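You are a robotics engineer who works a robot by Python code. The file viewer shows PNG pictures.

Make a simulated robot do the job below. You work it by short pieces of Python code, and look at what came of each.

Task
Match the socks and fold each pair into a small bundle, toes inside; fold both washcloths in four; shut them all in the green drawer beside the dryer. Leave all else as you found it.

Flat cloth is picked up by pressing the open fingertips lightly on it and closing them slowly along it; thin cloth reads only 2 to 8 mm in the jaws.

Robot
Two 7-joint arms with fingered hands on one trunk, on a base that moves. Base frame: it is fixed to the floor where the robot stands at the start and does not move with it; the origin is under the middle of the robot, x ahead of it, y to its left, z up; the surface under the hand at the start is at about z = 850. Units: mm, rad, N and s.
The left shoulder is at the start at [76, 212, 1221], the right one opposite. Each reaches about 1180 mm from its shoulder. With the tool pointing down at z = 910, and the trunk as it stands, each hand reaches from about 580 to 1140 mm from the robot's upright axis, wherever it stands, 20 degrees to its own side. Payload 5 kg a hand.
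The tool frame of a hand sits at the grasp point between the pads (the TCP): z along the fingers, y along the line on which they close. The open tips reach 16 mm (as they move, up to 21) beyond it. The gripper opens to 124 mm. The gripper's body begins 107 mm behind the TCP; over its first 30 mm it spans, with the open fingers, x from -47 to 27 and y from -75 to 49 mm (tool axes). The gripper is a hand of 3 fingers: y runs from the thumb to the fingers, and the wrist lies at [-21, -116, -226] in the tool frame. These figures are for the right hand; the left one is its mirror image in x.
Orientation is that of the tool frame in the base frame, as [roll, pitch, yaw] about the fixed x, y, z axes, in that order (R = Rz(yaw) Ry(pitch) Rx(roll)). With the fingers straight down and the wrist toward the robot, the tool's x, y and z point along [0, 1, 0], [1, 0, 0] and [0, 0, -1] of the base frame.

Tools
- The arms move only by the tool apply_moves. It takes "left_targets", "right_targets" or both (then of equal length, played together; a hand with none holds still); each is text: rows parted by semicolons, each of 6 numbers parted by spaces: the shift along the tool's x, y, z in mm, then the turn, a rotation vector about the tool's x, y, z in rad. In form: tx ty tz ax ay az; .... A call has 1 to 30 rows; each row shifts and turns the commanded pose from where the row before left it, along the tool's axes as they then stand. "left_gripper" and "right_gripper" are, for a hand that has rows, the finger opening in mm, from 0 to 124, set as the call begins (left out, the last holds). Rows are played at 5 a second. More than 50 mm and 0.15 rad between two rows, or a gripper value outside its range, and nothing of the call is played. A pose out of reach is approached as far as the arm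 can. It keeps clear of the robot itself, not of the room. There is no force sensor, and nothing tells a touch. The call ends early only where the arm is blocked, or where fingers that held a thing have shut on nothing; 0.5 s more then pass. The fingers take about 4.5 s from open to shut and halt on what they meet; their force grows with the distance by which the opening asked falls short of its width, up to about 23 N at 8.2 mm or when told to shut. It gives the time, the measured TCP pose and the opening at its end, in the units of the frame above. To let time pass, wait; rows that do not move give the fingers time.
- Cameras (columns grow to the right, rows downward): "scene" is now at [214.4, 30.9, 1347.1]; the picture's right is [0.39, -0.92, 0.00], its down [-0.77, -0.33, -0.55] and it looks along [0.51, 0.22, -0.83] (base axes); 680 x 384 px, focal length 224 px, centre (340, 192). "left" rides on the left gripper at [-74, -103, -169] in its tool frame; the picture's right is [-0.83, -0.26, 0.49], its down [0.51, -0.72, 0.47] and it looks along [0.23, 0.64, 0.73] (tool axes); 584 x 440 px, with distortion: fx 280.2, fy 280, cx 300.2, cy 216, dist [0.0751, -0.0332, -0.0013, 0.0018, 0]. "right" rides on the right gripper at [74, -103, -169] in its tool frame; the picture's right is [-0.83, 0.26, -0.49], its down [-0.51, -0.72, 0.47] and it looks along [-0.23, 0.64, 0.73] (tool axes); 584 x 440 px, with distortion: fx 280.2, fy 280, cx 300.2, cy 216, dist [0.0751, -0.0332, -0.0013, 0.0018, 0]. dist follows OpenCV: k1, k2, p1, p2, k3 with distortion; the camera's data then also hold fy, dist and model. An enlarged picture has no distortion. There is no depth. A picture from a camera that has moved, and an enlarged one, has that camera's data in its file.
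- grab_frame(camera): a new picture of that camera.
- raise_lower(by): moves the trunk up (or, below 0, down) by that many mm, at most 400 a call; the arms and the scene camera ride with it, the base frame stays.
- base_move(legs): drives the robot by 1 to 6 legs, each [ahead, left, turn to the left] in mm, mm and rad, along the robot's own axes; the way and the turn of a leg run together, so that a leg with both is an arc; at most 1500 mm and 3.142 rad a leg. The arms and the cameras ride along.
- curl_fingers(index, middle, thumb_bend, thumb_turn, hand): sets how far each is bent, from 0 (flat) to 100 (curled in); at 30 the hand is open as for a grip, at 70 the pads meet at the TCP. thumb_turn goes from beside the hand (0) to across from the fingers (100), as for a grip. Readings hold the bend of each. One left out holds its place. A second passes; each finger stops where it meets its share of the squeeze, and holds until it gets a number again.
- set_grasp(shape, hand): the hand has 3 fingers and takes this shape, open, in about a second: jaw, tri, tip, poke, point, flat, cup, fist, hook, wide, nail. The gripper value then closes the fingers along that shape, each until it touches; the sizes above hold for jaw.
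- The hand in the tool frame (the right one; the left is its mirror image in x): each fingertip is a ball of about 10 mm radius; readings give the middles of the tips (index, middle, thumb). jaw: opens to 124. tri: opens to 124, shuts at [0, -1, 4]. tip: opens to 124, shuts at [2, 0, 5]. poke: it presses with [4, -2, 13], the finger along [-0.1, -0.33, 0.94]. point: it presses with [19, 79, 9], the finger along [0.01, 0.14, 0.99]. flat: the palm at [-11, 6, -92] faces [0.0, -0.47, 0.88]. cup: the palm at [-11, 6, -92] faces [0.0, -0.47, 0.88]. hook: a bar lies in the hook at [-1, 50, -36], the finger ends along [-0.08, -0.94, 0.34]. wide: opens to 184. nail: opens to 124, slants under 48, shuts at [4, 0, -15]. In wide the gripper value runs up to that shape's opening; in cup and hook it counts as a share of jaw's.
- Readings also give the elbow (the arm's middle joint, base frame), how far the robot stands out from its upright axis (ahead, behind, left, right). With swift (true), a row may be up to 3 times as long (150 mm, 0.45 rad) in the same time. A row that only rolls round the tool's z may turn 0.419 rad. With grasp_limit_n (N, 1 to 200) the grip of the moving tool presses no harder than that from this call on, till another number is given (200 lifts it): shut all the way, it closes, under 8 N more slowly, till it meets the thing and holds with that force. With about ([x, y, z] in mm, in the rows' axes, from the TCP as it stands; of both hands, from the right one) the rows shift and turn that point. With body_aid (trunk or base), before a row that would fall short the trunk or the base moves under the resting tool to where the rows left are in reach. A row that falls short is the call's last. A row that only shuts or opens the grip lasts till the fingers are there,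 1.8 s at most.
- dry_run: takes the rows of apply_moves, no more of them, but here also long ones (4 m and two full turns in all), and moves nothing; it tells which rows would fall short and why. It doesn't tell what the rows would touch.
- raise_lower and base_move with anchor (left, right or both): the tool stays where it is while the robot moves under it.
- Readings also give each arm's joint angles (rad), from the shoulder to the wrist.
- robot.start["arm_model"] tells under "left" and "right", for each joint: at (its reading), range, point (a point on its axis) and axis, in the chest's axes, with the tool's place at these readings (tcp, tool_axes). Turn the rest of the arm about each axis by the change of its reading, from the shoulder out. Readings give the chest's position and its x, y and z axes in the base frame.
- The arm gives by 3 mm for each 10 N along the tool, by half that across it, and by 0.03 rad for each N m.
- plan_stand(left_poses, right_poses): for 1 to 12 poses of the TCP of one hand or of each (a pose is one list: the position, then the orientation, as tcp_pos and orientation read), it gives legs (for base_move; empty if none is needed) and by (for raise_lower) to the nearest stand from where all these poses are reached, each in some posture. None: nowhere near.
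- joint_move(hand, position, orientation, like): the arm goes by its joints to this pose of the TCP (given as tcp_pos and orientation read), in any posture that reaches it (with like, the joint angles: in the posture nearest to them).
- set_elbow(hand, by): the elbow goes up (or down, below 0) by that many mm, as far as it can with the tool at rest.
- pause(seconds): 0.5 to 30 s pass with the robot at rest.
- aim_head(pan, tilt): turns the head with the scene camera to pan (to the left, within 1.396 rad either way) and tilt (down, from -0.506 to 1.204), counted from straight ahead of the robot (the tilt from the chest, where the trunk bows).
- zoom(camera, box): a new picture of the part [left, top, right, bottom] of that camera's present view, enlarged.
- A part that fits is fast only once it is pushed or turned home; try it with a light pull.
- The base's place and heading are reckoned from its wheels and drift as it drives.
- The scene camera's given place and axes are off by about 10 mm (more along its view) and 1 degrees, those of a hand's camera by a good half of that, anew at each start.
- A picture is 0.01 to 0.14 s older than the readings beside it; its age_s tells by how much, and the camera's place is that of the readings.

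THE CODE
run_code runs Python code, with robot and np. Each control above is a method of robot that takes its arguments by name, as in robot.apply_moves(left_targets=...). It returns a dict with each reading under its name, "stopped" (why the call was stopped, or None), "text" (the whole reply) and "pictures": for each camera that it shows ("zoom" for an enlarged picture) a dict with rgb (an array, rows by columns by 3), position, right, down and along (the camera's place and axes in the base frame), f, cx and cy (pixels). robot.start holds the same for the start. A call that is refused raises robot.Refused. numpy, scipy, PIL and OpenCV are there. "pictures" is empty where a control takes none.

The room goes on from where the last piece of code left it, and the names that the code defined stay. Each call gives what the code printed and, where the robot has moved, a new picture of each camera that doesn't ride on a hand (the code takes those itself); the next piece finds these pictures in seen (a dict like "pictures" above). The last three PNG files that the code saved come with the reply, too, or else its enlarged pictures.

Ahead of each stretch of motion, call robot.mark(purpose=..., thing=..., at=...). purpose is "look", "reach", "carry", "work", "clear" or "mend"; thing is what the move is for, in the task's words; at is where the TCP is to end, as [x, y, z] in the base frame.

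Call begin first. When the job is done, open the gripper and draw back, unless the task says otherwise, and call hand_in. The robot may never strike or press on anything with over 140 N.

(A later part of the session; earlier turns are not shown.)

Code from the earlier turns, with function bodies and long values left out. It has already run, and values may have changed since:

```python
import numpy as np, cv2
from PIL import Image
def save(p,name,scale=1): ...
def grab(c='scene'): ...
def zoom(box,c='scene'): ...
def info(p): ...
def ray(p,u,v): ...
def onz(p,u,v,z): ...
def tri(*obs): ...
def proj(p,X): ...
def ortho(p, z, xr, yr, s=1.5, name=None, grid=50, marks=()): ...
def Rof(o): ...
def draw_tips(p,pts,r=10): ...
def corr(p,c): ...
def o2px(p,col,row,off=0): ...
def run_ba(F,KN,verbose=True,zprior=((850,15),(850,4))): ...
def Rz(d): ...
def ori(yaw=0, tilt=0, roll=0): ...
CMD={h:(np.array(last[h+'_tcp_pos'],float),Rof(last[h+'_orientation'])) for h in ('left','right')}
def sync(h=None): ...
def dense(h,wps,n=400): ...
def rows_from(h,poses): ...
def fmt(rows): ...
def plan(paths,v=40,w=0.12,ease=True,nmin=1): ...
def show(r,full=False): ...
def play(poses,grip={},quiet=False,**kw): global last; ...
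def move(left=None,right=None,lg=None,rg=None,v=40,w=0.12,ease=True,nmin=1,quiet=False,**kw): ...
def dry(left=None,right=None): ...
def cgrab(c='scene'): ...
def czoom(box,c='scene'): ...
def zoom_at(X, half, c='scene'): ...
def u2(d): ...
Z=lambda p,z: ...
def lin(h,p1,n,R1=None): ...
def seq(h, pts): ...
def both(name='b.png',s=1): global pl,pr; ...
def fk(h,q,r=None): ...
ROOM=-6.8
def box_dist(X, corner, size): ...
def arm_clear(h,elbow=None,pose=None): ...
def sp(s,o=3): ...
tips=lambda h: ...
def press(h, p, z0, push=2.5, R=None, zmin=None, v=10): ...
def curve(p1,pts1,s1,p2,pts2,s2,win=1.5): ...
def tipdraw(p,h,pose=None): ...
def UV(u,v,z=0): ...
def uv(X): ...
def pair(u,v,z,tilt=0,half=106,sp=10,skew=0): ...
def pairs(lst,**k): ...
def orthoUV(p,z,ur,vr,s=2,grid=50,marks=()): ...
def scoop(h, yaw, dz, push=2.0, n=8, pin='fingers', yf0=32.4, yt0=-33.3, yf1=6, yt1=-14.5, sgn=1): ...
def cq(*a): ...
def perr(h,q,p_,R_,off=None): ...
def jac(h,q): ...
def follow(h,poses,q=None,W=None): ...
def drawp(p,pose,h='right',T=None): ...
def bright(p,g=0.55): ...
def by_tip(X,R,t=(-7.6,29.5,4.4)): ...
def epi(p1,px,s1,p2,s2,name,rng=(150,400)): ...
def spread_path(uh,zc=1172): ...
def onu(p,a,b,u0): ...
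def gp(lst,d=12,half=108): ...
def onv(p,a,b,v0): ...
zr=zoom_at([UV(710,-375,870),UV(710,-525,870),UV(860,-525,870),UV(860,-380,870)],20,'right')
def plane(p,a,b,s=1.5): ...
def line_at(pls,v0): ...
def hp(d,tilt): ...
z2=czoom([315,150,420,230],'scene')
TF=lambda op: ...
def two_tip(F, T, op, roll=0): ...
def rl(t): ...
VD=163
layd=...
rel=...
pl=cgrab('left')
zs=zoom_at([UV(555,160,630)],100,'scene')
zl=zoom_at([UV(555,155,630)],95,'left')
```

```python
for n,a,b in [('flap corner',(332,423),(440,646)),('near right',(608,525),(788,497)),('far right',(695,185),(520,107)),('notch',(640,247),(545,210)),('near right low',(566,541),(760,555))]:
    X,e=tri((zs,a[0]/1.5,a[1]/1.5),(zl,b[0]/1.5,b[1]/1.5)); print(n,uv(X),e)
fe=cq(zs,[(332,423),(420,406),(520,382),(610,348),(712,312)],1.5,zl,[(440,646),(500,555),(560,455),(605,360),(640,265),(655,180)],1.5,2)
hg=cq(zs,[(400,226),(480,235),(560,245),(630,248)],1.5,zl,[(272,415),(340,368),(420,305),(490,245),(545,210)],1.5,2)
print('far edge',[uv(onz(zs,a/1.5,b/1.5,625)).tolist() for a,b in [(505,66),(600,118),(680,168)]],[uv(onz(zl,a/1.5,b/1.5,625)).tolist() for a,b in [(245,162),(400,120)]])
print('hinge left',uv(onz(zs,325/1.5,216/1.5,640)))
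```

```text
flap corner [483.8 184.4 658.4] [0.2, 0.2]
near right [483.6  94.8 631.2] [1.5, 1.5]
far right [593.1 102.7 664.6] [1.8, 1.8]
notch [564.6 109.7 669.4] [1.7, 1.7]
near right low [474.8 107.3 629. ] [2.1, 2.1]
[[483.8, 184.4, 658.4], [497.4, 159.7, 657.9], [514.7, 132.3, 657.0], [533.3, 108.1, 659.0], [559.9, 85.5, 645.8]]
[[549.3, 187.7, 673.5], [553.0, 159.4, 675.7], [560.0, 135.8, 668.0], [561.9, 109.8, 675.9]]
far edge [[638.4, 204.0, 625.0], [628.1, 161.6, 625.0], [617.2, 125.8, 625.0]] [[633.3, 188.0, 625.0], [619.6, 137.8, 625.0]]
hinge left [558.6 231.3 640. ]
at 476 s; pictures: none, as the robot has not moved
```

```python
F0=UV(612,186,625.5); T0=UV(468,170,643)
a=two_tip(F0+UV(-4,0,70),T0+UV(-4,0,70),123); b=two_tip(F0,T0,123)
dry(left=[a,b])
robot.mark(purpose='mend',thing='green washcloth, turn the flap back',at=b[0].tolist())
r=play({'left':plan({'left':[a]},6,0.02,nmin=12)['left']},{'left':124},quiet=True); print(r['left_opening'])
r=move(left=[b],v=10,w=0.06); print([uv(t).tolist() for t in tips('left')],arm_clear('left'))
zs=zoom_at([UV(550,160,630)],115,'scene'); save(bright(zs,0.7),'zs.png',1.4)
zl=zoom_at([UV(540,165,640)],100,'left'); save(bright(zl,0.7),'zl.png',1.4)
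```

```text
every row is in reach
left fingertips at the last pose, as now bent (base frame): [[581.0, 103.0, 630.0], [581.0, 126.0, 630.0], [534.0, 112.0, 637.0]]
117.5
t=482.1 stopped=None
 l: [558.2, 111.2, 640.3] err [-0.8, -0.1, 1.7] [-0.011, 0.002, 0.003] open 116.8 tips [[-9.1, 70.7, 3.8], [15.6, 70.0, 5.0], [-0.7, -72.6, 2.5]] elb [259.1, 385.9, 1175.1]
 r: [634.2, -760.5, 1080.1] err [-0.2, -0.0, 0.1] [-0.0, -0.001, -0.004] open 27.2 tips [[9.4, 22.6, 5.3], [-14.6, 22.9, 3.9], [0.1, -24.1, 4.0]] elb [83.0, -886.1, 1119.1]
  ! left joints allow a turn about the tool's z of: [0.698, -2.269]
[[611.5, 175.0, 628.8], [608.1, 199.5, 627.7], [469.2, 168.0, 645.8]] {'washer': 246, 'cab': 133, 'dryer': 207, 'sink': 786, 'shelf': 1108}
at 483 s; pictures: scene, zs.png, zl.png
```

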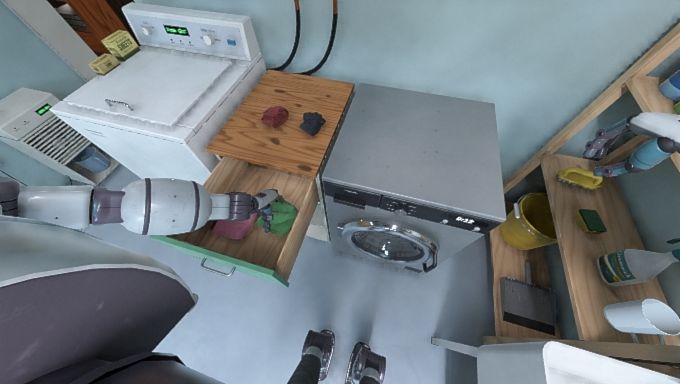

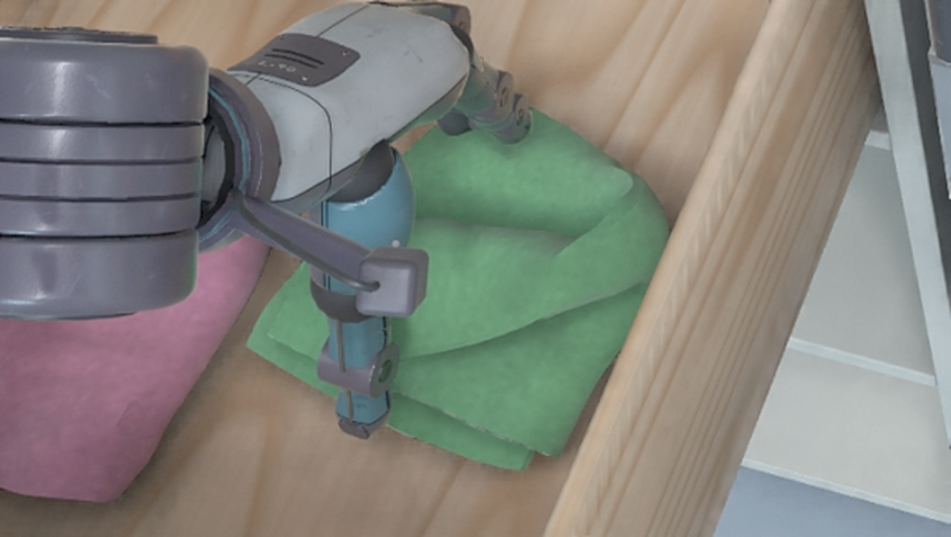

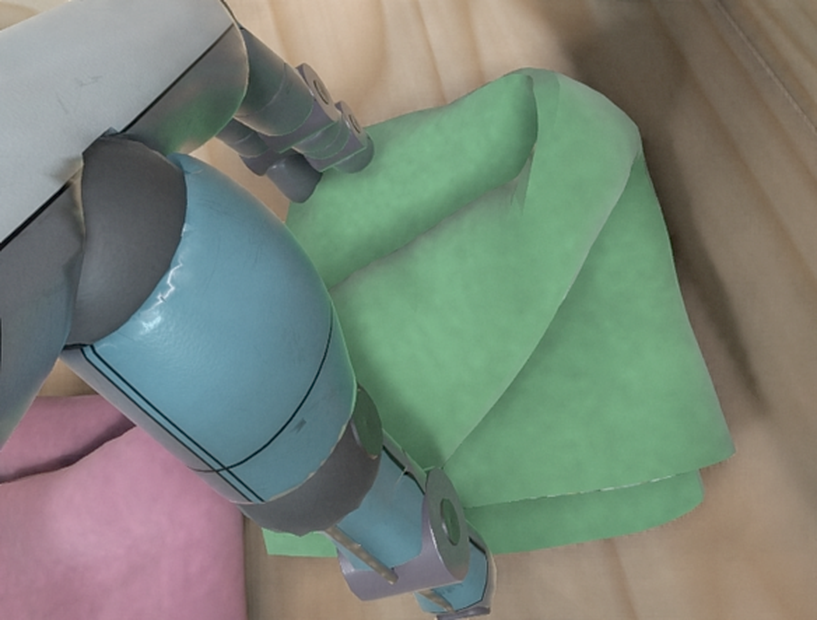

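```python
e1=cq(zs,[(395,393),(440,410),(490,428),(550,452)],1.4,zl,[(470,507),(540,498),(610,489),(680,472),(735,452)],1.4,2)
e2=cq(zs,[(400,357),(470,343),(540,322),(600,298)],1.4,zl,[(443,470),(480,420),(520,365),(560,305),(600,225),(638,155)],1.4,2)
X,e=tri((zs,360/1.4,425/1.4),(zl,455/1.4,590/1.4)); print('thumb',uv(X),e)
```

```text
[[482.9, 157.5, 657.6], [480.8, 137.9, 658.3], [478.4, 114.0, 661.9], [480.6, 94.8, 643.2]]
[[489.7, 151.7, 682.0], [505.2, 131.6, 674.6], [523.1, 110.9, 669.1], [540.1, 92.4, 668.0]]
thumb [467.5 167.4 653.5] [0.4, 0.4]
at 483 s; pictures: none, as the robot has not moved
```

```python
poses=[]; dirv=np.array([np.cos(np.radians(6.3)),np.sin(np.radians(6.3))])
for i in range(1,10):
    fo=min(1,max(0,(i-0.3)/8.1)); op=122-44*fo; D=op+21; dz=21+9*fo
    F=UV(611,186,627); hz=np.sqrt(D*D-dz*dz); T=F+UV(-hz*dirv[0],-hz*dirv[1],dz)
    poses.append(two_tip(F,T,op))
r=play({'left':poses},{'left':78}); print([uv(t).tolist() for t in tips('left')],arm_clear('left'))
zs=zoom_at([UV(550,160,630)],115,'scene'); save(bright(zs,0.7),'zs.png',1.4)
zl=zoom_at([UV(545,160,645)],90,'left'); save(bright(zl,0.7),'zl.png',1.4)
```

```text
t=487.4 stopped=stopped in row 9 (left hand): the held thing left the tool; the commanded pose is now the measured one
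 l: [582.4, 111.6, 646.5] err [-0.7, 0.4, 0.3] [0.001, 0.001, 0.002] open 55.5 tips [[-9.0, 38.2, 4.8], [16.1, 39.4, 5.6], [0.2, -38.8, 4.2]] elb [294.2, 373.0, 1175.9]
 r: [635.2, -760.1, 1080.6] err [0.8, 0.4, 0.6] [-0.0, -0.001, -0.004] open 27.2 tips [[9.4, 22.6, 5.3], [-14.6, 22.9, 3.9], [0.1, -24.1, 4.0]] elb [83.0, -885.9, 1120.1]
  ! left joints allow a turn about the tool's z of: [0.349, -2.443]
  ! stopped in row 9 (left hand): the held thing left the tool; the commanded pose is now the measured one
[[600.8, 174.6, 630.3], [599.0, 199.6, 629.2], [527.0, 175.9, 654.3]] {'washer': 205, 'cab': 71, 'dryer': 179, 'sink': 806, 'shelf': 1116}
at 488 s; pictures: scene, zs.png, zl.png
```

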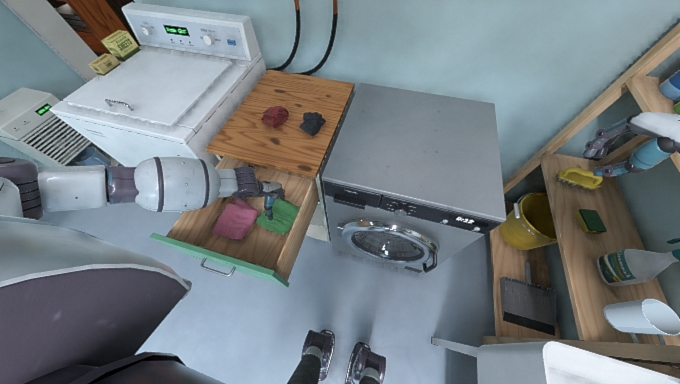

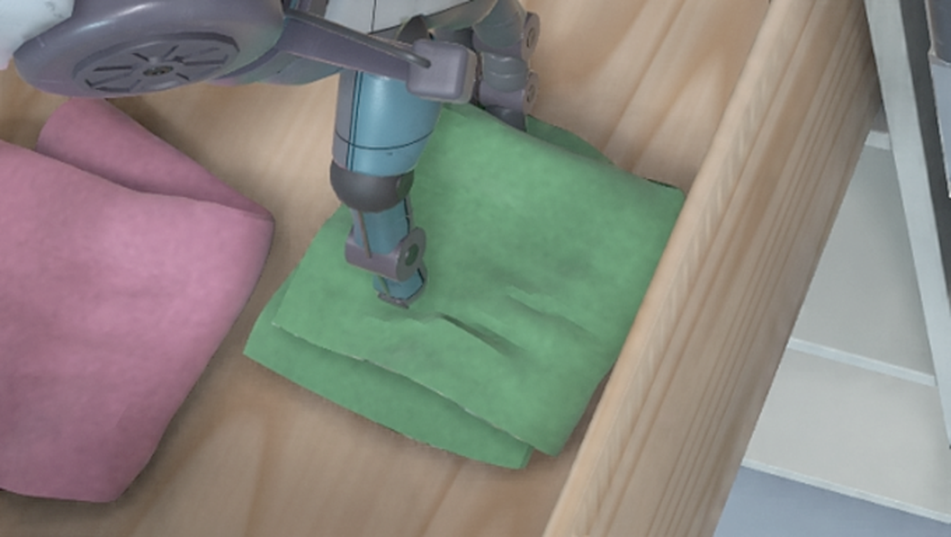

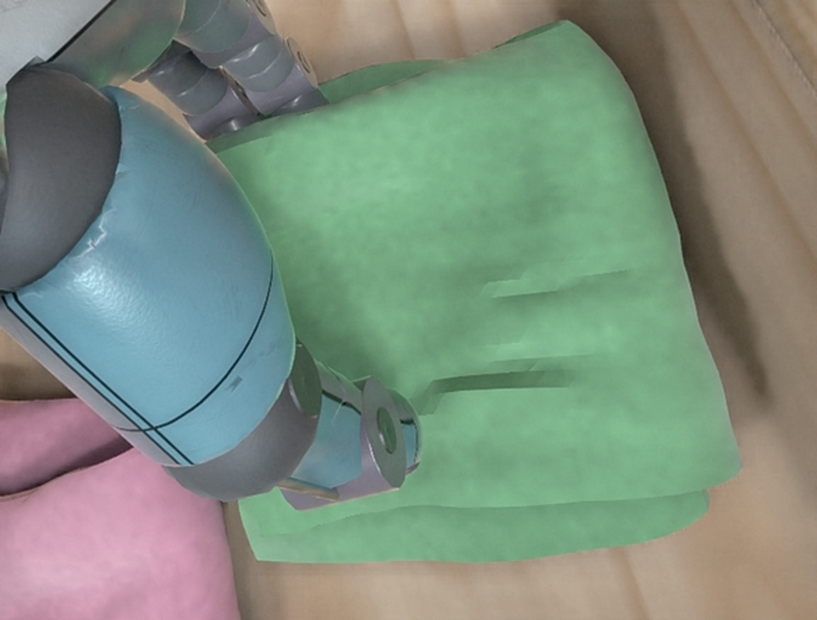

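```python
sync('left')
def fp(F,tilt,op=66,yaw=ROOM+6): R=ori(yaw,tilt); return (np.array(F)-R@np.array([1.5,op/2+10.3,4.5]),R)
w1=fp(UV(612,187,635),-20,62); w2=fp(UV(640,188,639),-14); w3=fp(UV(657,188,655),-6); w4=fp(UV(646,186,692),3)
rel=seq('left',[(w1[0],2,w1[1]),(w2[0],3,w2[1]),(w3[0],2,w3[1]),(w4[0],2,w4[1])])
robot.mark(purpose='clear',thing='green washcloth',at=w4[0].tolist())
r=play({'left':rel},{'left':66}); 
if r['stopped']: sync('left')
zs=zoom_at([UV(500,240,630)],175,'scene'); save(bright(zs,0.8),'zs.png',1.4)
zl=zoom_at([UV(555,160,635)],95,'left'); save(bright(zl,0.7),'zl.png',1.4)
```

```text
t=490.2 stopped=None
 l: [620.1, 107.5, 694.3] err [0.1, 0.2, 0.1] [0.002, -0.002, -0.001] open 66.5 tips [[-7.7, 42.5, 4.7], [14.8, 43.2, 4.8], [0.6, -44.7, 3.1]] elb [256.0, 390.0, 1182.8]
 r: [635.1, -760.1, 1080.3] err [0.7, 0.4, 0.3] [-0.0, -0.001, -0.004] open 27.2 tips [[9.4, 22.6, 5.3], [-14.6, 22.9, 3.9], [0.1, -24.1, 4.0]] elb [82.8, -886.0, 1119.0]
  ! left joints allow a turn about the tool's z of: [0.698, -2.269]
at 490 s; pictures: scene, zs.png, zl.png
```

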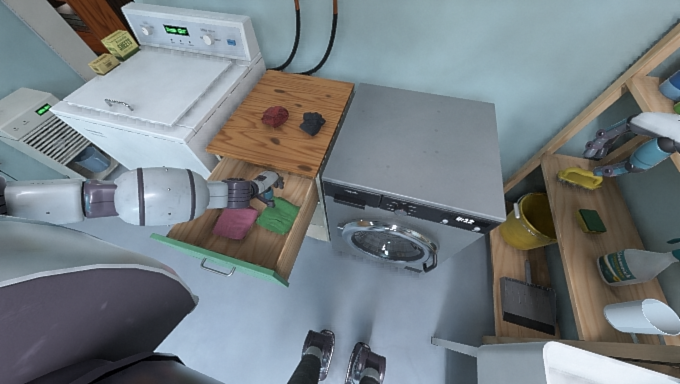

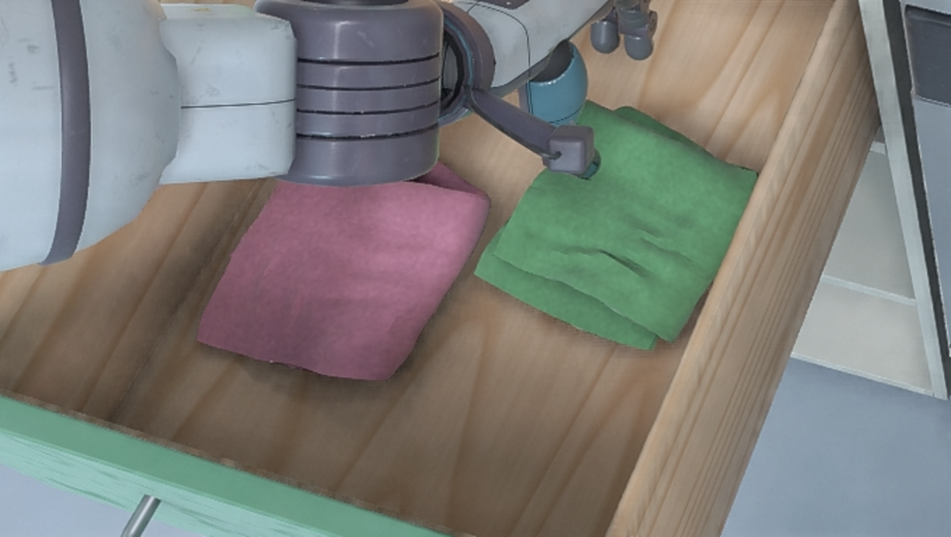

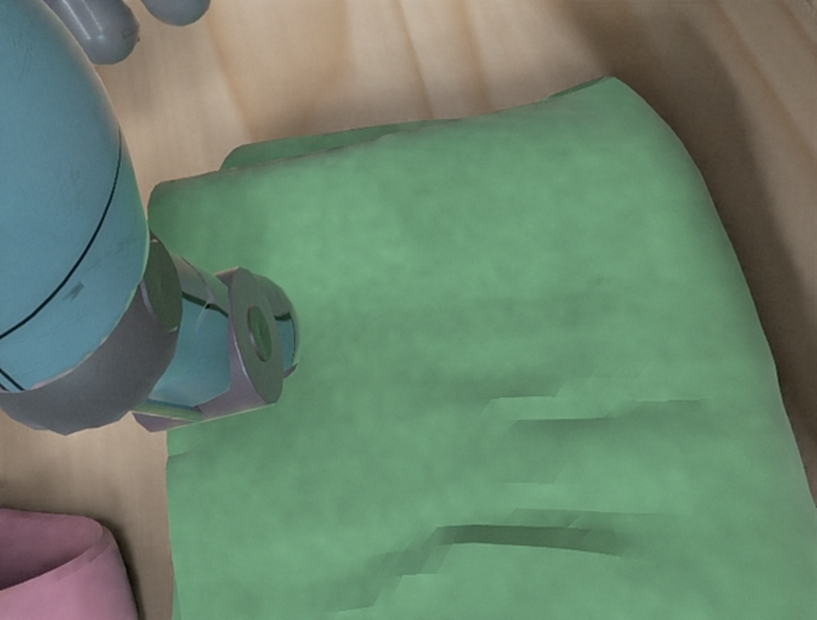

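```python
path=[(UV(565,178,770),ori(ROOM+4,2)),(UV(560,170,890),ori(ROOM,6)),(UV(680,160,955),ori(ROOM,10)),(UV(770,175,975),ori(ROOM,10))]
d_=dry(left=path)
robot.mark(purpose='reach',thing='dark sock bundle',at=UV(862,99,880).tolist())
r=move(left=path,lg=110,v=30,w=0.08); print(arm_clear('left'))
Dk=UV(862,99,875); Rd=UV(865,264,875)
z3=zoom_at([UV(480,240,630)],175,'scene')
zs=zoom_at([Dk,Rd],75,'scene'); save(bright(zs,0.7),'zs.png',1.5)
zl=zoom_at([Dk],75,'left'); save(bright(zl,0.55),'zl.png',1.4)
Image.fromarray(orthoUV(bright(z3,0.7),630,(330,660),(30,440),2.2,25)).save('a.png')
```

```text
every row is in reach
left fingertips at the last pose, as now bent (base frame): [[827.0, 69.0, 977.0], [830.0, 92.0, 977.0], [743.0, 87.0, 963.0]]
t=494.1 stopped=None
 l: [785.3, 82.8, 975.0] err [-0.0, 0.2, 0.0] [0.002, -0.004, -0.004] open 111.8 tips [[-9.6, 65.0, 4.6], [16.2, 64.9, 3.6], [-0.1, -66.5, 4.4]] elb [294.2, 395.2, 1249.1]
 r: [635.1, -760.0, 1080.5] err [0.7, 0.5, 0.5] [-0.0, -0.001, -0.004] open 27.2 tips [[9.4, 22.6, 5.3], [-14.6, 22.9, 3.9], [0.1, -24.1, 4.0]] elb [82.8, -886.0, 1119.0]
  ! left joints allow a turn about the tool's z of: [3.665, -2.269]
{'washer': 268, 'cab': 269, 'dryer': 330, 'sink': 876, 'shelf': 1116}
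at 494 s; pictures: scene, zs.png, zl.png, a.png
```

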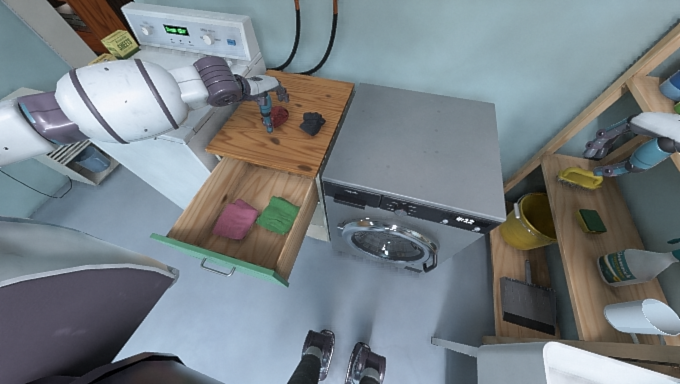

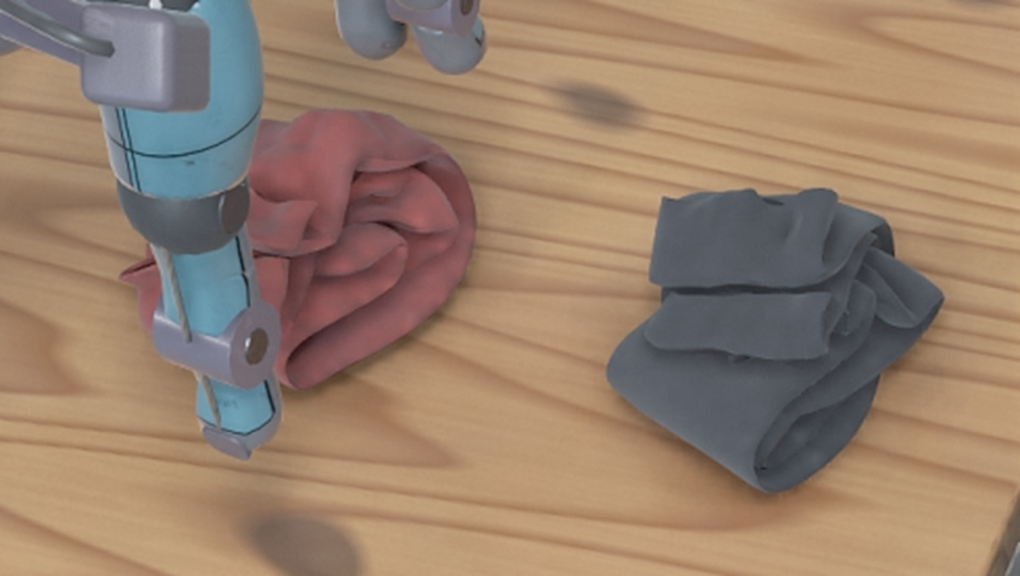

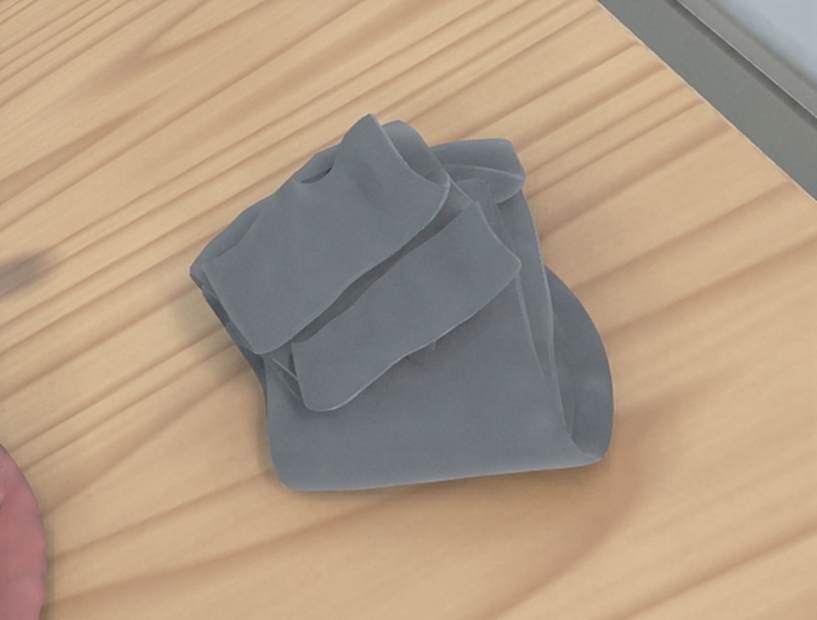

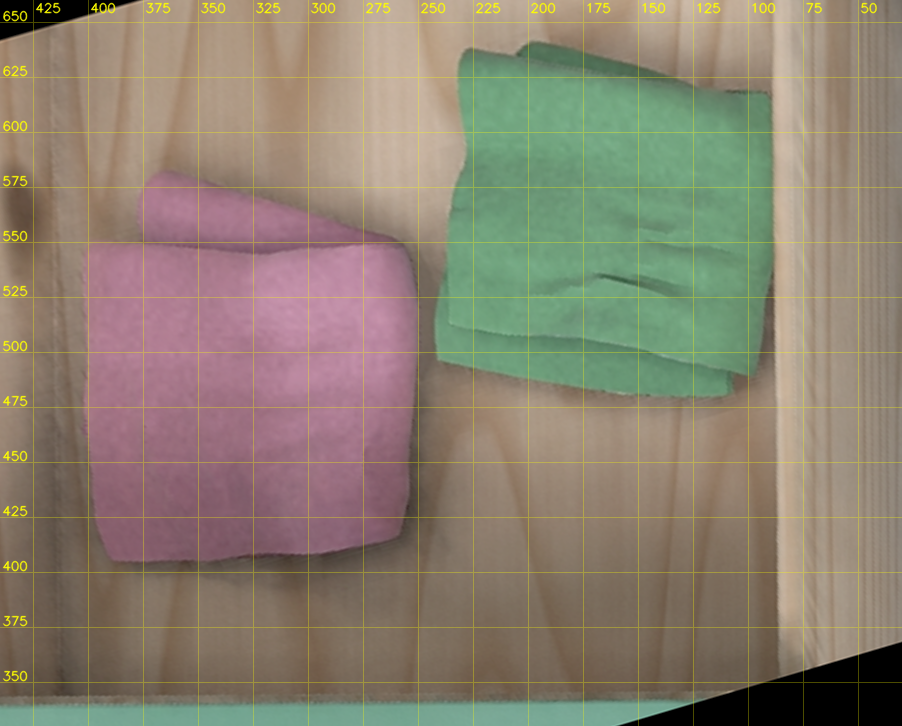

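```python
for n,a,b in [('front R',(762,470),(597,460)),('cuff1 R',(826,357),(520,268)),('cuff1 L',(648,340),(308,408)),('cuff1 rear R',(830,294),(475,203)),('cuff2 front R',(822,283),(447,188)),('cuff2 rear R',(836,192),(372,116)),('cuff2 rear L',(664,198),(203,262)),('cuff2 front L',(652,280),(255,352)),('toe',(740,360),(420,360)),('heel',(942,295),(512,142))]:
    X,e=tri((zs,a[0]/1.5,a[1]/1.5),(zl,b[0]/1.4,b[1]/1.4)); print(n,uv(X),e)
a=orthoUV(bright(zs,0.6),878,(780,950),(20,180),3.2,25); b=orthoUV(bright(zl,0.5),878,(780,950),(20,180),3.2,25)
Image.fromarray(np.hstack([a,b])).save('a.png')
zr=zoom_at([Dk],70,'right'); save(bright(zr,0.55),'zr.png',1.3)
z2=zoom_at([Dk],62,'scene'); save(bright(z2,0.5),'z2.png',1.5)
```

```text
front R [812.3  81.3 869.5] [3.6, 3.6]
cuff1 R [856.6  73.4 880. ] [1.4, 1.4]
cuff1 L [851.  131.3 878. ] [1.3, 1.3]
cuff1 rear R [868.1  74.7 894.5] [1.6, 1.6]
cuff2 front R [873.   78.3 895.9] [0.0, 0.0]
cuff2 rear R [901.6  83.4 904.3] [2.0, 2.0]
cuff2 rear L [889.  136.7 901.1] [1.5, 1.5]
cuff2 front L [869.6 136.3 884.5] [1.8, 1.8]
toe [853.9 102.8 872.7] [2.6, 2.6]
heel [909.8  54.5 863.8] [2.0, 2.0]
Traceback (most recent call last):
  File "code200", line 5, in <module>
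    zr=zoom_at([Dk],70,'right'); save(bright(zr,0.55),'zr.png',1.3)
  File "code9", line 91, in zoom_at
    return czoom(box,c)
  File "code9", line 85, in czoom
    def czoom(box,c='scene'): return corr(zoom(box,c),CAL[c])
                                          ~~~~^^^^^^^
  File "code3", line 5, in zoom
    return robot.zoom(camera=c,box=list(box))['pictures']['zoom']
           ~~~~~~~~~~^^^^^^^^^^^^^^^^^^^^^^^^
Refused: -9947 is not a number from 0 to 584
at 494 s; pictures: a.png
```

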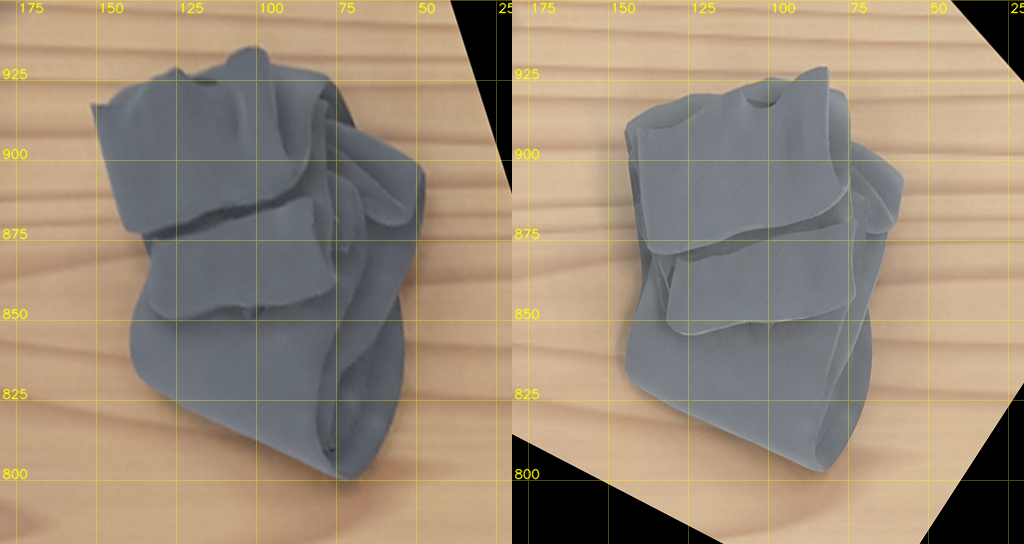

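```python
def enh(p,lo=1,hi=99.0,mask=None):
    q=dict(p); im=p['rgb'].astype(float); g=im.mean(2); H,W=g.shape; c=g[H//4:3*H//4,W//3:2*W//3]
    a,b=np.percentile(c,lo),np.percentile(c,hi); q['rgb']=(255*np.clip((im-a*0.7)/(b*1.1-a*0.7),0,1)**0.8).astype(np.uint8); return q
z2=zoom_at([UV(862,90,872)],55,'scene'); save(enh(z2,1,85),'z2.png',1.5)
z1=zoom_at([UV(862,95,878)],48,'left'); save(enh(z1,1,95),'z1.png',1.5)
z3=zoom_at([Rd],65,'left'); save(bright(z3,0.6),'z3.png',1.4)
```

```text
at 494 s; pictures: z2.png, z1.png, z3.png
```

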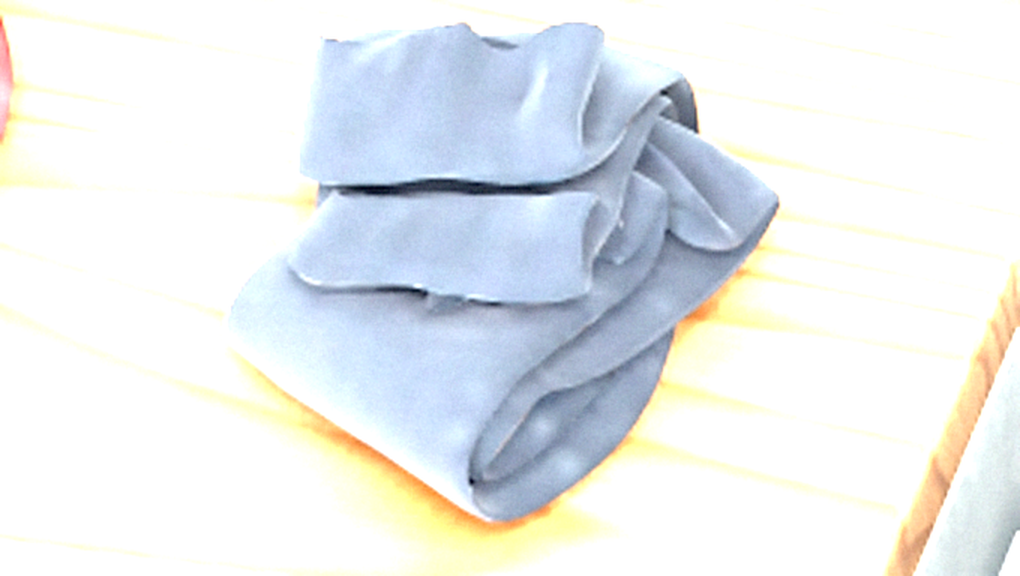

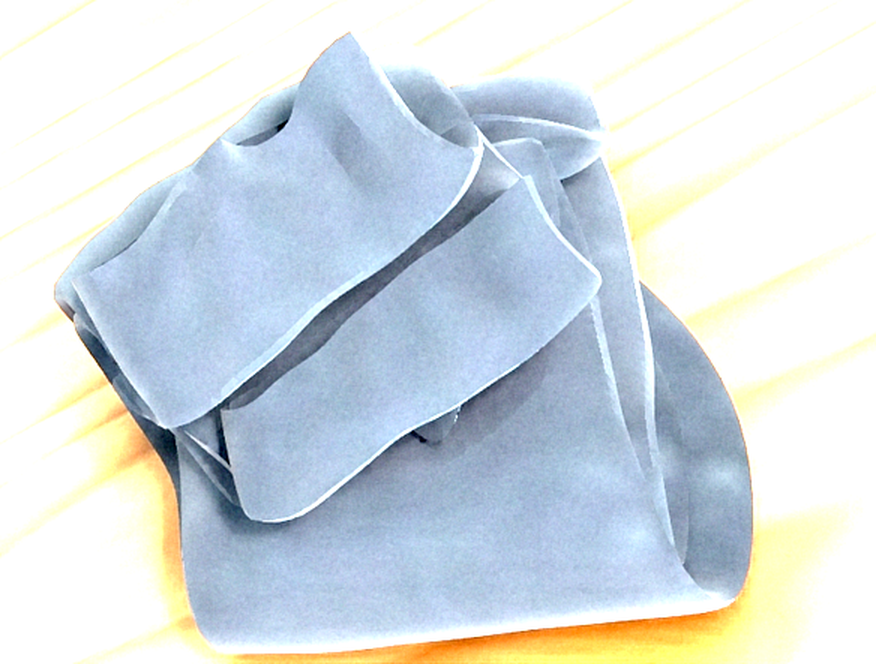

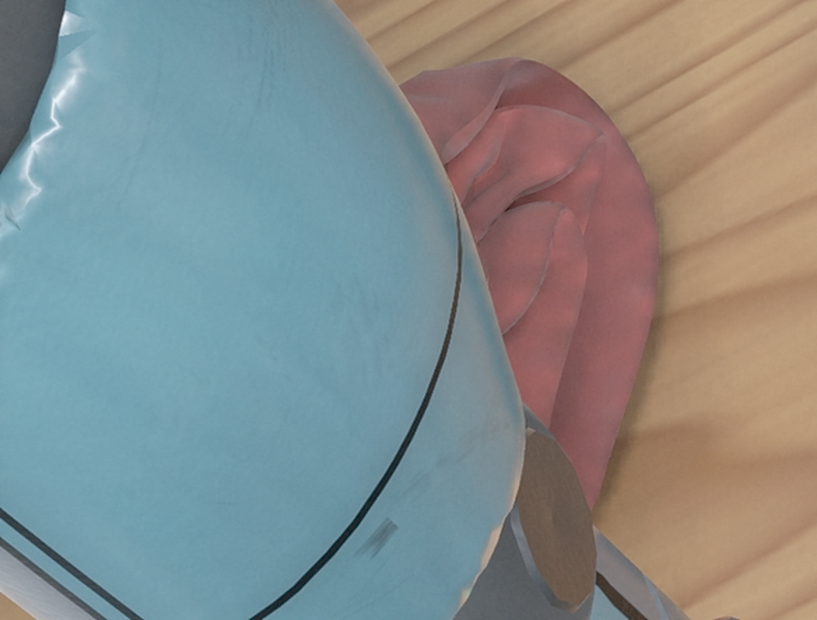

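```python
T0=UV(800,103,865); F0=UV(921,110,904)
D=np.linalg.norm(F0-T0); op0=D-21; print(op0)
a=two_tip(F0+[0,0,38],T0+[0,0,38],op0); b=two_tip(F0,T0,op0)
robot.mark(purpose='work',thing='dark socks, cuffs over the toes',at=b[0].tolist())
r=move(left=[a,b],lg=round(op0),v=16,w=0.06); print([uv(t).tolist() for t in tips('left')],arm_clear('left'))
zs=zoom_at([UV(862,100,880)],75,'scene'); save(bright(zs,0.55),'zs.png',1.4)
zl=zoom_at([UV(862,100,880)],72,'left'); save(bright(zl,0.55),'zl.png',1.4)
```

```text
106.32242536175632
t=497.0 stopped=None
 l: [866.4, 2.3, 888.9] err [0.6, -0.1, 0.1] [0.001, -0.003, -0.0] open 106.8 tips [[-9.1, 61.6, 4.5], [16.6, 62.6, 4.7], [-0.2, -64.7, 4.3]] elb [361.1, 323.0, 1145.1]
 r: [635.3, -760.0, 1080.5] err [0.9, 0.5, 0.5] [-0.0, -0.001, -0.004] open 27.2 tips [[9.4, 22.6, 5.3], [-14.6, 22.9, 3.9], [0.1, -24.1, 4.0]] elb [82.8, -886.0, 1119.0]
  ! left joints allow a turn about the tool's z of: [0.698, -2.269]
[[920.5, 99.2, 903.5], [920.0, 125.0, 903.5], [799.9, 101.2, 865.0]] {'washer': 225, 'cab': 158, 'dryer': 195, 'sink': 796, 'shelf': 1036}
at 497 s; pictures: scene, zs.png, zl.png
```

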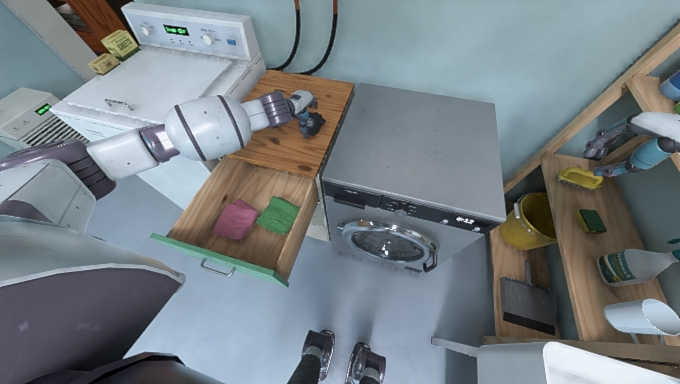

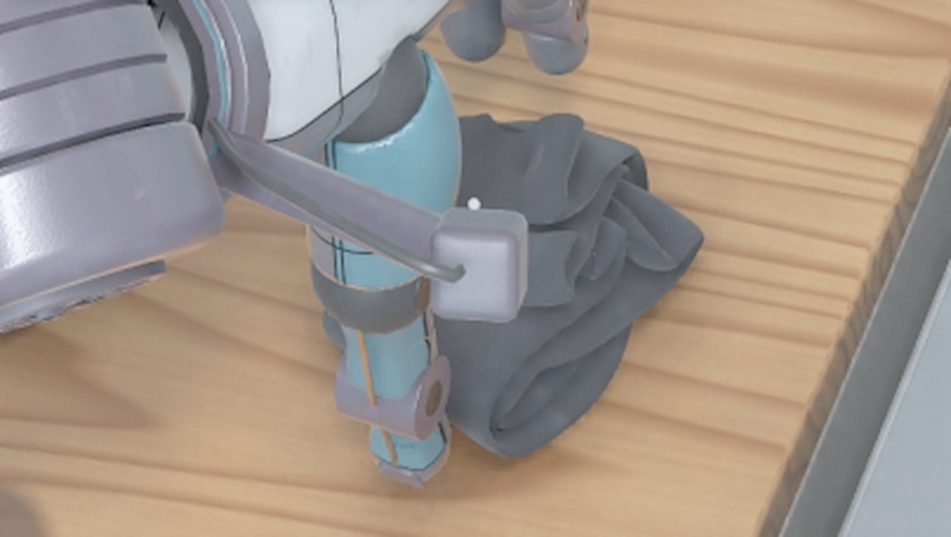

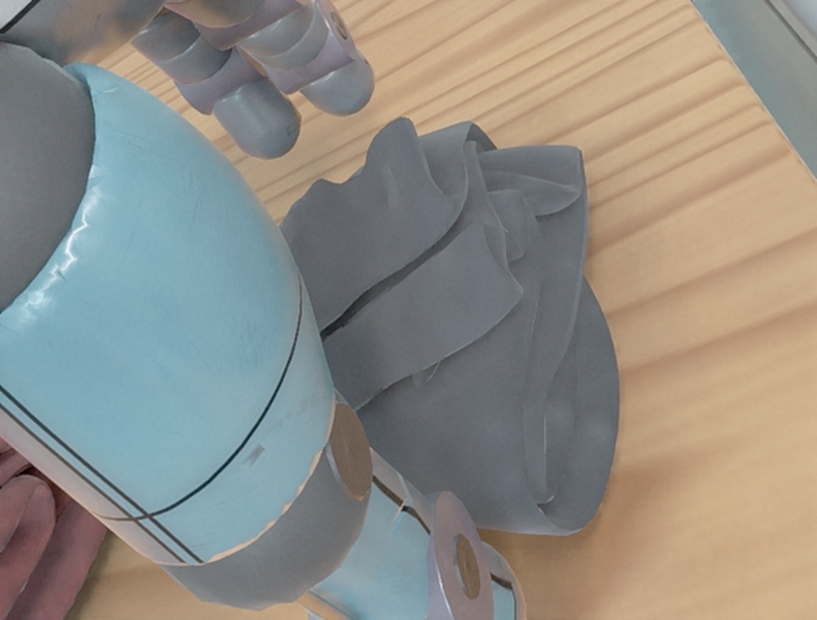

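```python
Xi,e=tri((zs,558/1.4,45/1.4),(zl,338/1.4,80/1.4)); Xc,e2=tri((zs,572/1.4,118/1.4),(zl,403/1.4,121/1.4)); Xm,e3=tri((zs,480/1.4,116/1.4),(zl,322/1.4,182/1.4)); print(uv(Xi),e,uv(Xc),e2,uv(Xm),e3)
```

```text
[937.5 104.4 899.9] [0.6, 0.6] [917.7  92.1 891.4] [1.5, 1.5] [928.7 126.9 877.4] [0.4, 0.4]
at 497 s; pictures: none, as the robot has not moved
```

```python
poses=[]; N=13
for i in range(1,N+2):
    fo=min(1,max(0,(i-0.3)/12.4)); op=106-68*fo; D=op+21
    zf=np.interp(fo,[0,0.15,0.55,1],[901,895,893,886]); T=UV(800+4*min(1,fo*3),102,865); dz=zf-865; hz=np.sqrt(D*D-dz*dz)
    hd=np.radians(3); F=T+UV(hz*np.cos(hd),hz*np.sin(hd),dz); poses.append(two_tip(F,T,op))
r=play({'left':poses},{'left':38}); print([uv(t).tolist() for t in tips('left')])
if r['stopped']: sync('left')
zs=zoom_at([UV(862,100,880)],75,'scene'); save(bright(zs,0.55),'zs.png',1.4)
zl=zoom_at([UV(855,95,880)],65,'left'); save(bright(zl,0.55),'zl.png',1.4)
```

```text
t=500.0 stopped=None
 l: [836.3, 2.6, 879.9] err [-0.1, -0.3, 0.1] [0.0, 0.0, 0.002] open 25.5 tips [[-7.5, 20.3, 4.6], [14.6, 21.7, 4.9], [-0.5, -23.4, 3.7]] elb [337.2, 336.1, 1143.0]
 r: [635.3, -760.2, 1080.2] err [0.9, 0.3, 0.2] [-0.0, -0.001, -0.004] open 27.2 tips [[9.4, 22.6, 5.3], [-14.6, 22.9, 3.9], [0.1, -24.1, 4.0]] elb [82.8, -886.0, 1119.0]
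  ! left joints allow a turn about the tool's z of: [0.698, -2.269]
[[851.1, 95.2, 882.8], [851.4, 117.3, 883.1], [809.6, 100.1, 868.1]]
at 501 s; pictures: scene, zs.png, zl.png
```

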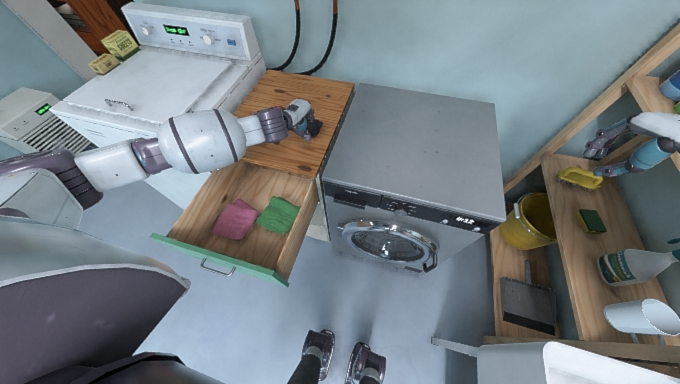

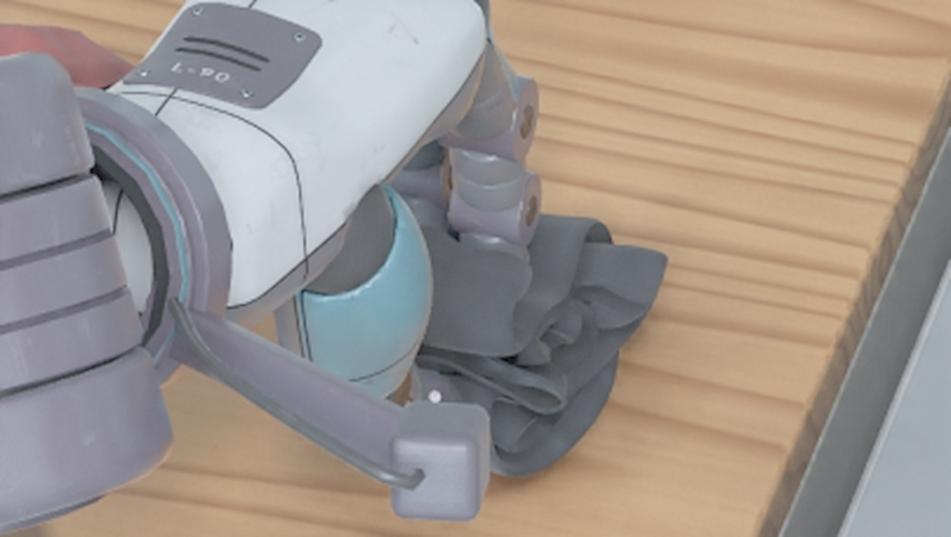

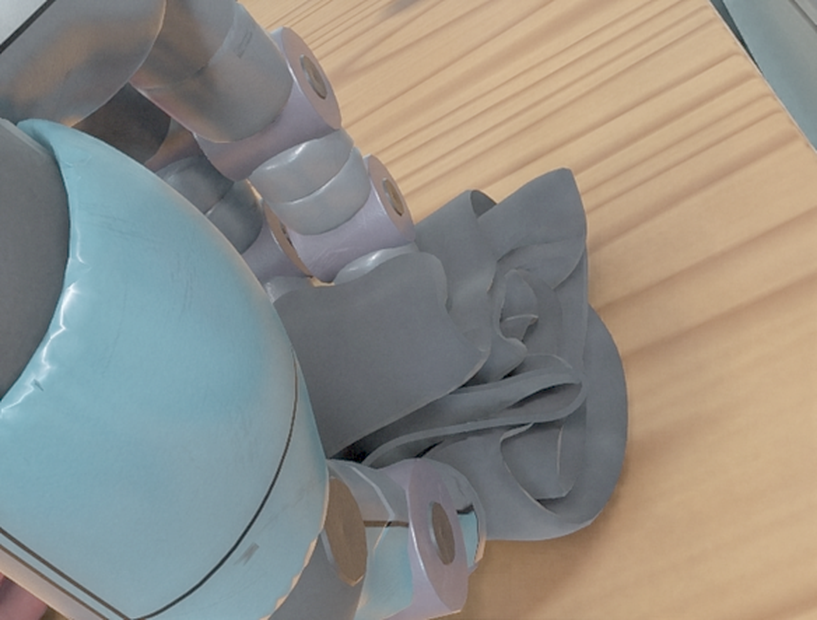

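```python
p0,R0l=CMD['left']
path=[(p0+UV(-10,0,7),R0l),(p0+UV(-28,0,18),R0l),(p0+UV(-42,8,45),ori(ROOM,18)),(p0+UV(-45,50,85),ori(ROOM-10,14))]
robot.mark(purpose='work',thing='dark socks, cuffs over the toes',at=path[-1][0].tolist())
r=move(left=path,lg=34,v=12,w=0.06)
if r['stopped']: sync('left')
zs=zoom_at([UV(852,100,875)],62,'scene'); save(bright(zs,0.5),'zs.png',1.4)
zl=zoom_at([UV(852,95,875)],60,'left'); save(bright(zl,0.5),'zl.png',1.4)
```

```text
t=503.8 stopped=None
 l: [797.3, 57.8, 964.3] err [-0.4, -0.0, -0.5] [-0.0, -0.0, 0.002] open 34.2 tips [[-7.7, 27.2, 5.7], [16.4, 26.9, 5.5], [0.0, -27.5, 2.9]] elb [299.9, 392.0, 1245.2]
 r: [635.3, -760.1, 1080.5] err [0.9, 0.4, 0.5] [-0.0, -0.001, -0.004] open 27.2 tips [[9.4, 22.6, 5.3], [-14.6, 22.9, 3.9], [0.1, -24.1, 4.0]] elb [82.8, -886.0, 1119.0]
  ! left joints allow a turn about the tool's z of: [0.349, -2.443]
at 504 s; pictures: scene, zs.png, zl.png
```

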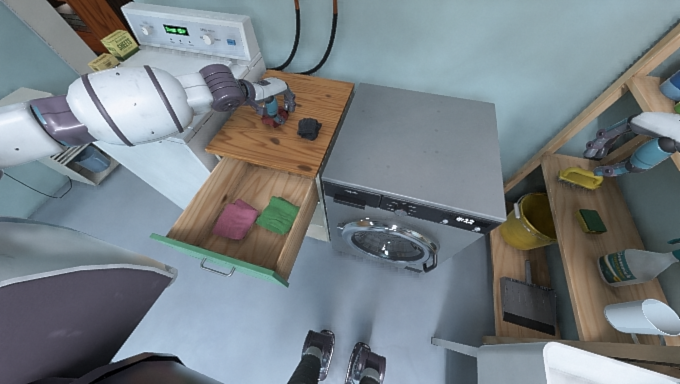

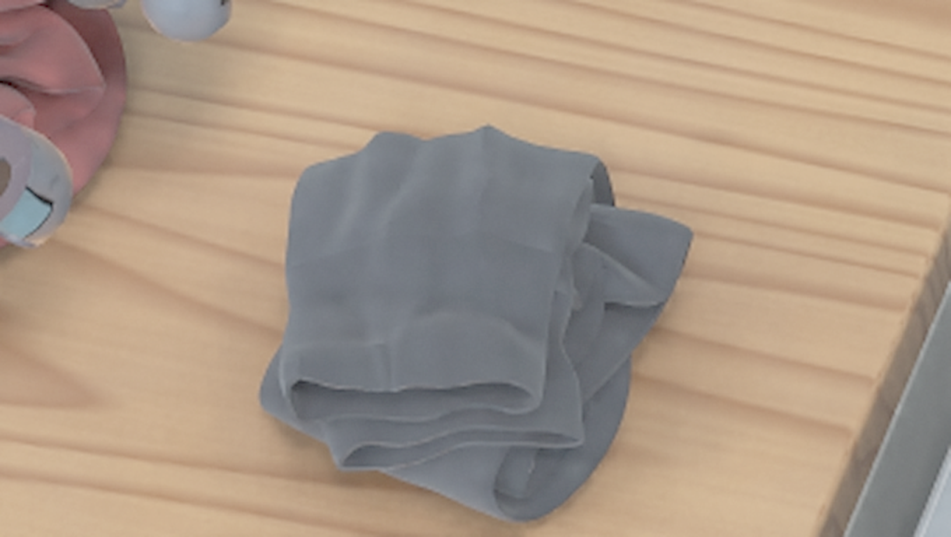

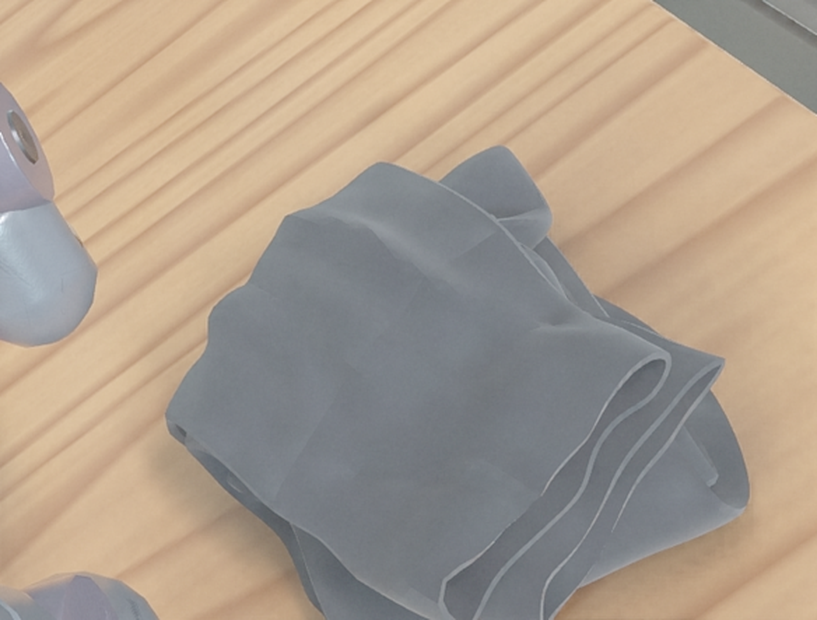

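```python
for n,a,b in [('cuff2 R',(540,395),(668,358)),('cuff2 L',(288,385),(442,600)),('cuff1 R',(582,438),(723,360)),('rear R',(597,157),(382,163)),('rear L',(300,175),(167,420)),('poke',(690,232),(503,147)),('front R',(505,500),(742,505))]:
    X,e=tri((zs,a[0]/1.4,a[1]/1.4),(zl,b[0]/1.4,b[1]/1.4)); print(n,uv(X),e)
a=orthoUV(bright(zs,0.6),862,(760,930),(20,180),3.2,25); b=orthoUV(bright(zl,0.5),880,(760,930),(20,180),3.2,25)
Image.fromarray(np.hstack([a,b])).save('a.png')
```

```text
cuff2 R [804.1  67.5 887.5] [2.0, 2.0]
cuff2 L [785.8 119.1 894.7] [1.4, 1.4]
cuff1 R [805.9  59.4 875.4] [1.6, 1.6]
rear R [881.8  81.5 886.5] [2.1, 2.1]
rear L [855.6 145.3 889. ] [1.5, 1.5]
poke [879.9  59.2 871.5] [1.7, 1.7]
front R [787.1  72.3 870. ] [2.4, 2.4]
at 504 s; pictures: a.png
```

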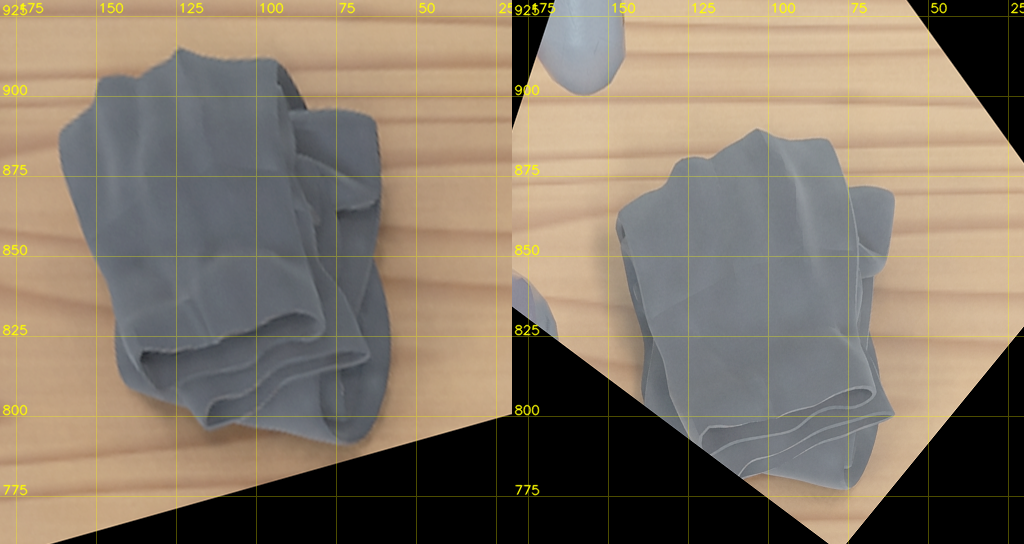

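```python
RD=ori(ROOM-78,0,0); GD=UV(838,101,865)
app=[(UV(825,125,950),ori(ROOM-55,5)),(Z(GD,915),RD),(GD,RD)]
RD2=ori(ROOM-102,0,-6); PD=UV(402,140,632)
car=[(Z(GD,915),RD),(UV(640,125,925),ori(ROOM-86,0,-2)),(UV(470,140,890),ori(ROOM-96,0,-4)),(UV(410,140,780),RD2),(PD,RD2)]
d_=dry(left=app+car)
Q=plan({'left':app+car},40,0.12); F=follow('left',Q['left'])
for k in range(0,len(F),4): print(uv(Q['left'][k][0]).round(),F[k][0].round(2),uv(F[k][1]).round(),sorted(arm_clear('left',F[k][1],Q['left'][k]).items(),key=lambda x:x[1])[:2])
```

```text
every row is in reach
left fingertips at the last pose, as now bent (base frame): [[399.0, 68.0, 628.0], [422.0, 60.0, 625.0], [424.0, 116.0, 629.0]]
[788. 151. 965.] [ 1.11  1.29 -1.13  1.91  0.77 -0.61  0.7 ] [ 255.  424. 1246.] [('cab', 248), ('washer', 250)]
[811. 139. 959.] [ 1.28  1.21 -1.25  1.7   1.53 -0.61 -0.26] [ 299.  409. 1247.] [('washer', 228), ('cab', 255)]
[829. 119. 946.] [ 1.33  1.05 -1.21  1.45  1.87 -0.94 -0.89] [ 363.  371. 1222.] [('washer', 217), ('cab', 254)]
[838. 101. 867.] [ 1.3   0.88 -1.23  1.23  1.91 -1.11 -1.25] [ 414.  321. 1185.] [('cab', 183), ('washer', 199)]
[775. 109. 922.] [ 1.31  1.03 -1.23  1.46  1.93 -1.15 -1.19] [ 368.  366. 1216.] [('washer', 215), ('cab', 238)]
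[601. 129. 923.] [ 1.18  1.34 -1.24  1.87  1.98 -1.07 -1.24] [ 243.  431. 1264.] [('cab', 238), ('washer', 240)]
[464. 140. 886.] [ 1.05  1.52 -1.32  2.07  2.   -0.98 -1.42] [ 171.  449. 1307.] [('washer', 229), ('cab', 230)]
[407. 140. 751.] [ 0.91  1.41 -1.44  1.95  1.92 -0.86 -1.6 ] [ 195.  439. 1255.] [('cab', 149), ('washer', 206)]
[402. 140. 632.] [ 0.82  1.24 -1.49  1.71  1.95 -0.77 -1.74] [ 225.  414. 1182.] [('cab', 114), ('washer', 208)]
at 504 s; pictures: scene
```

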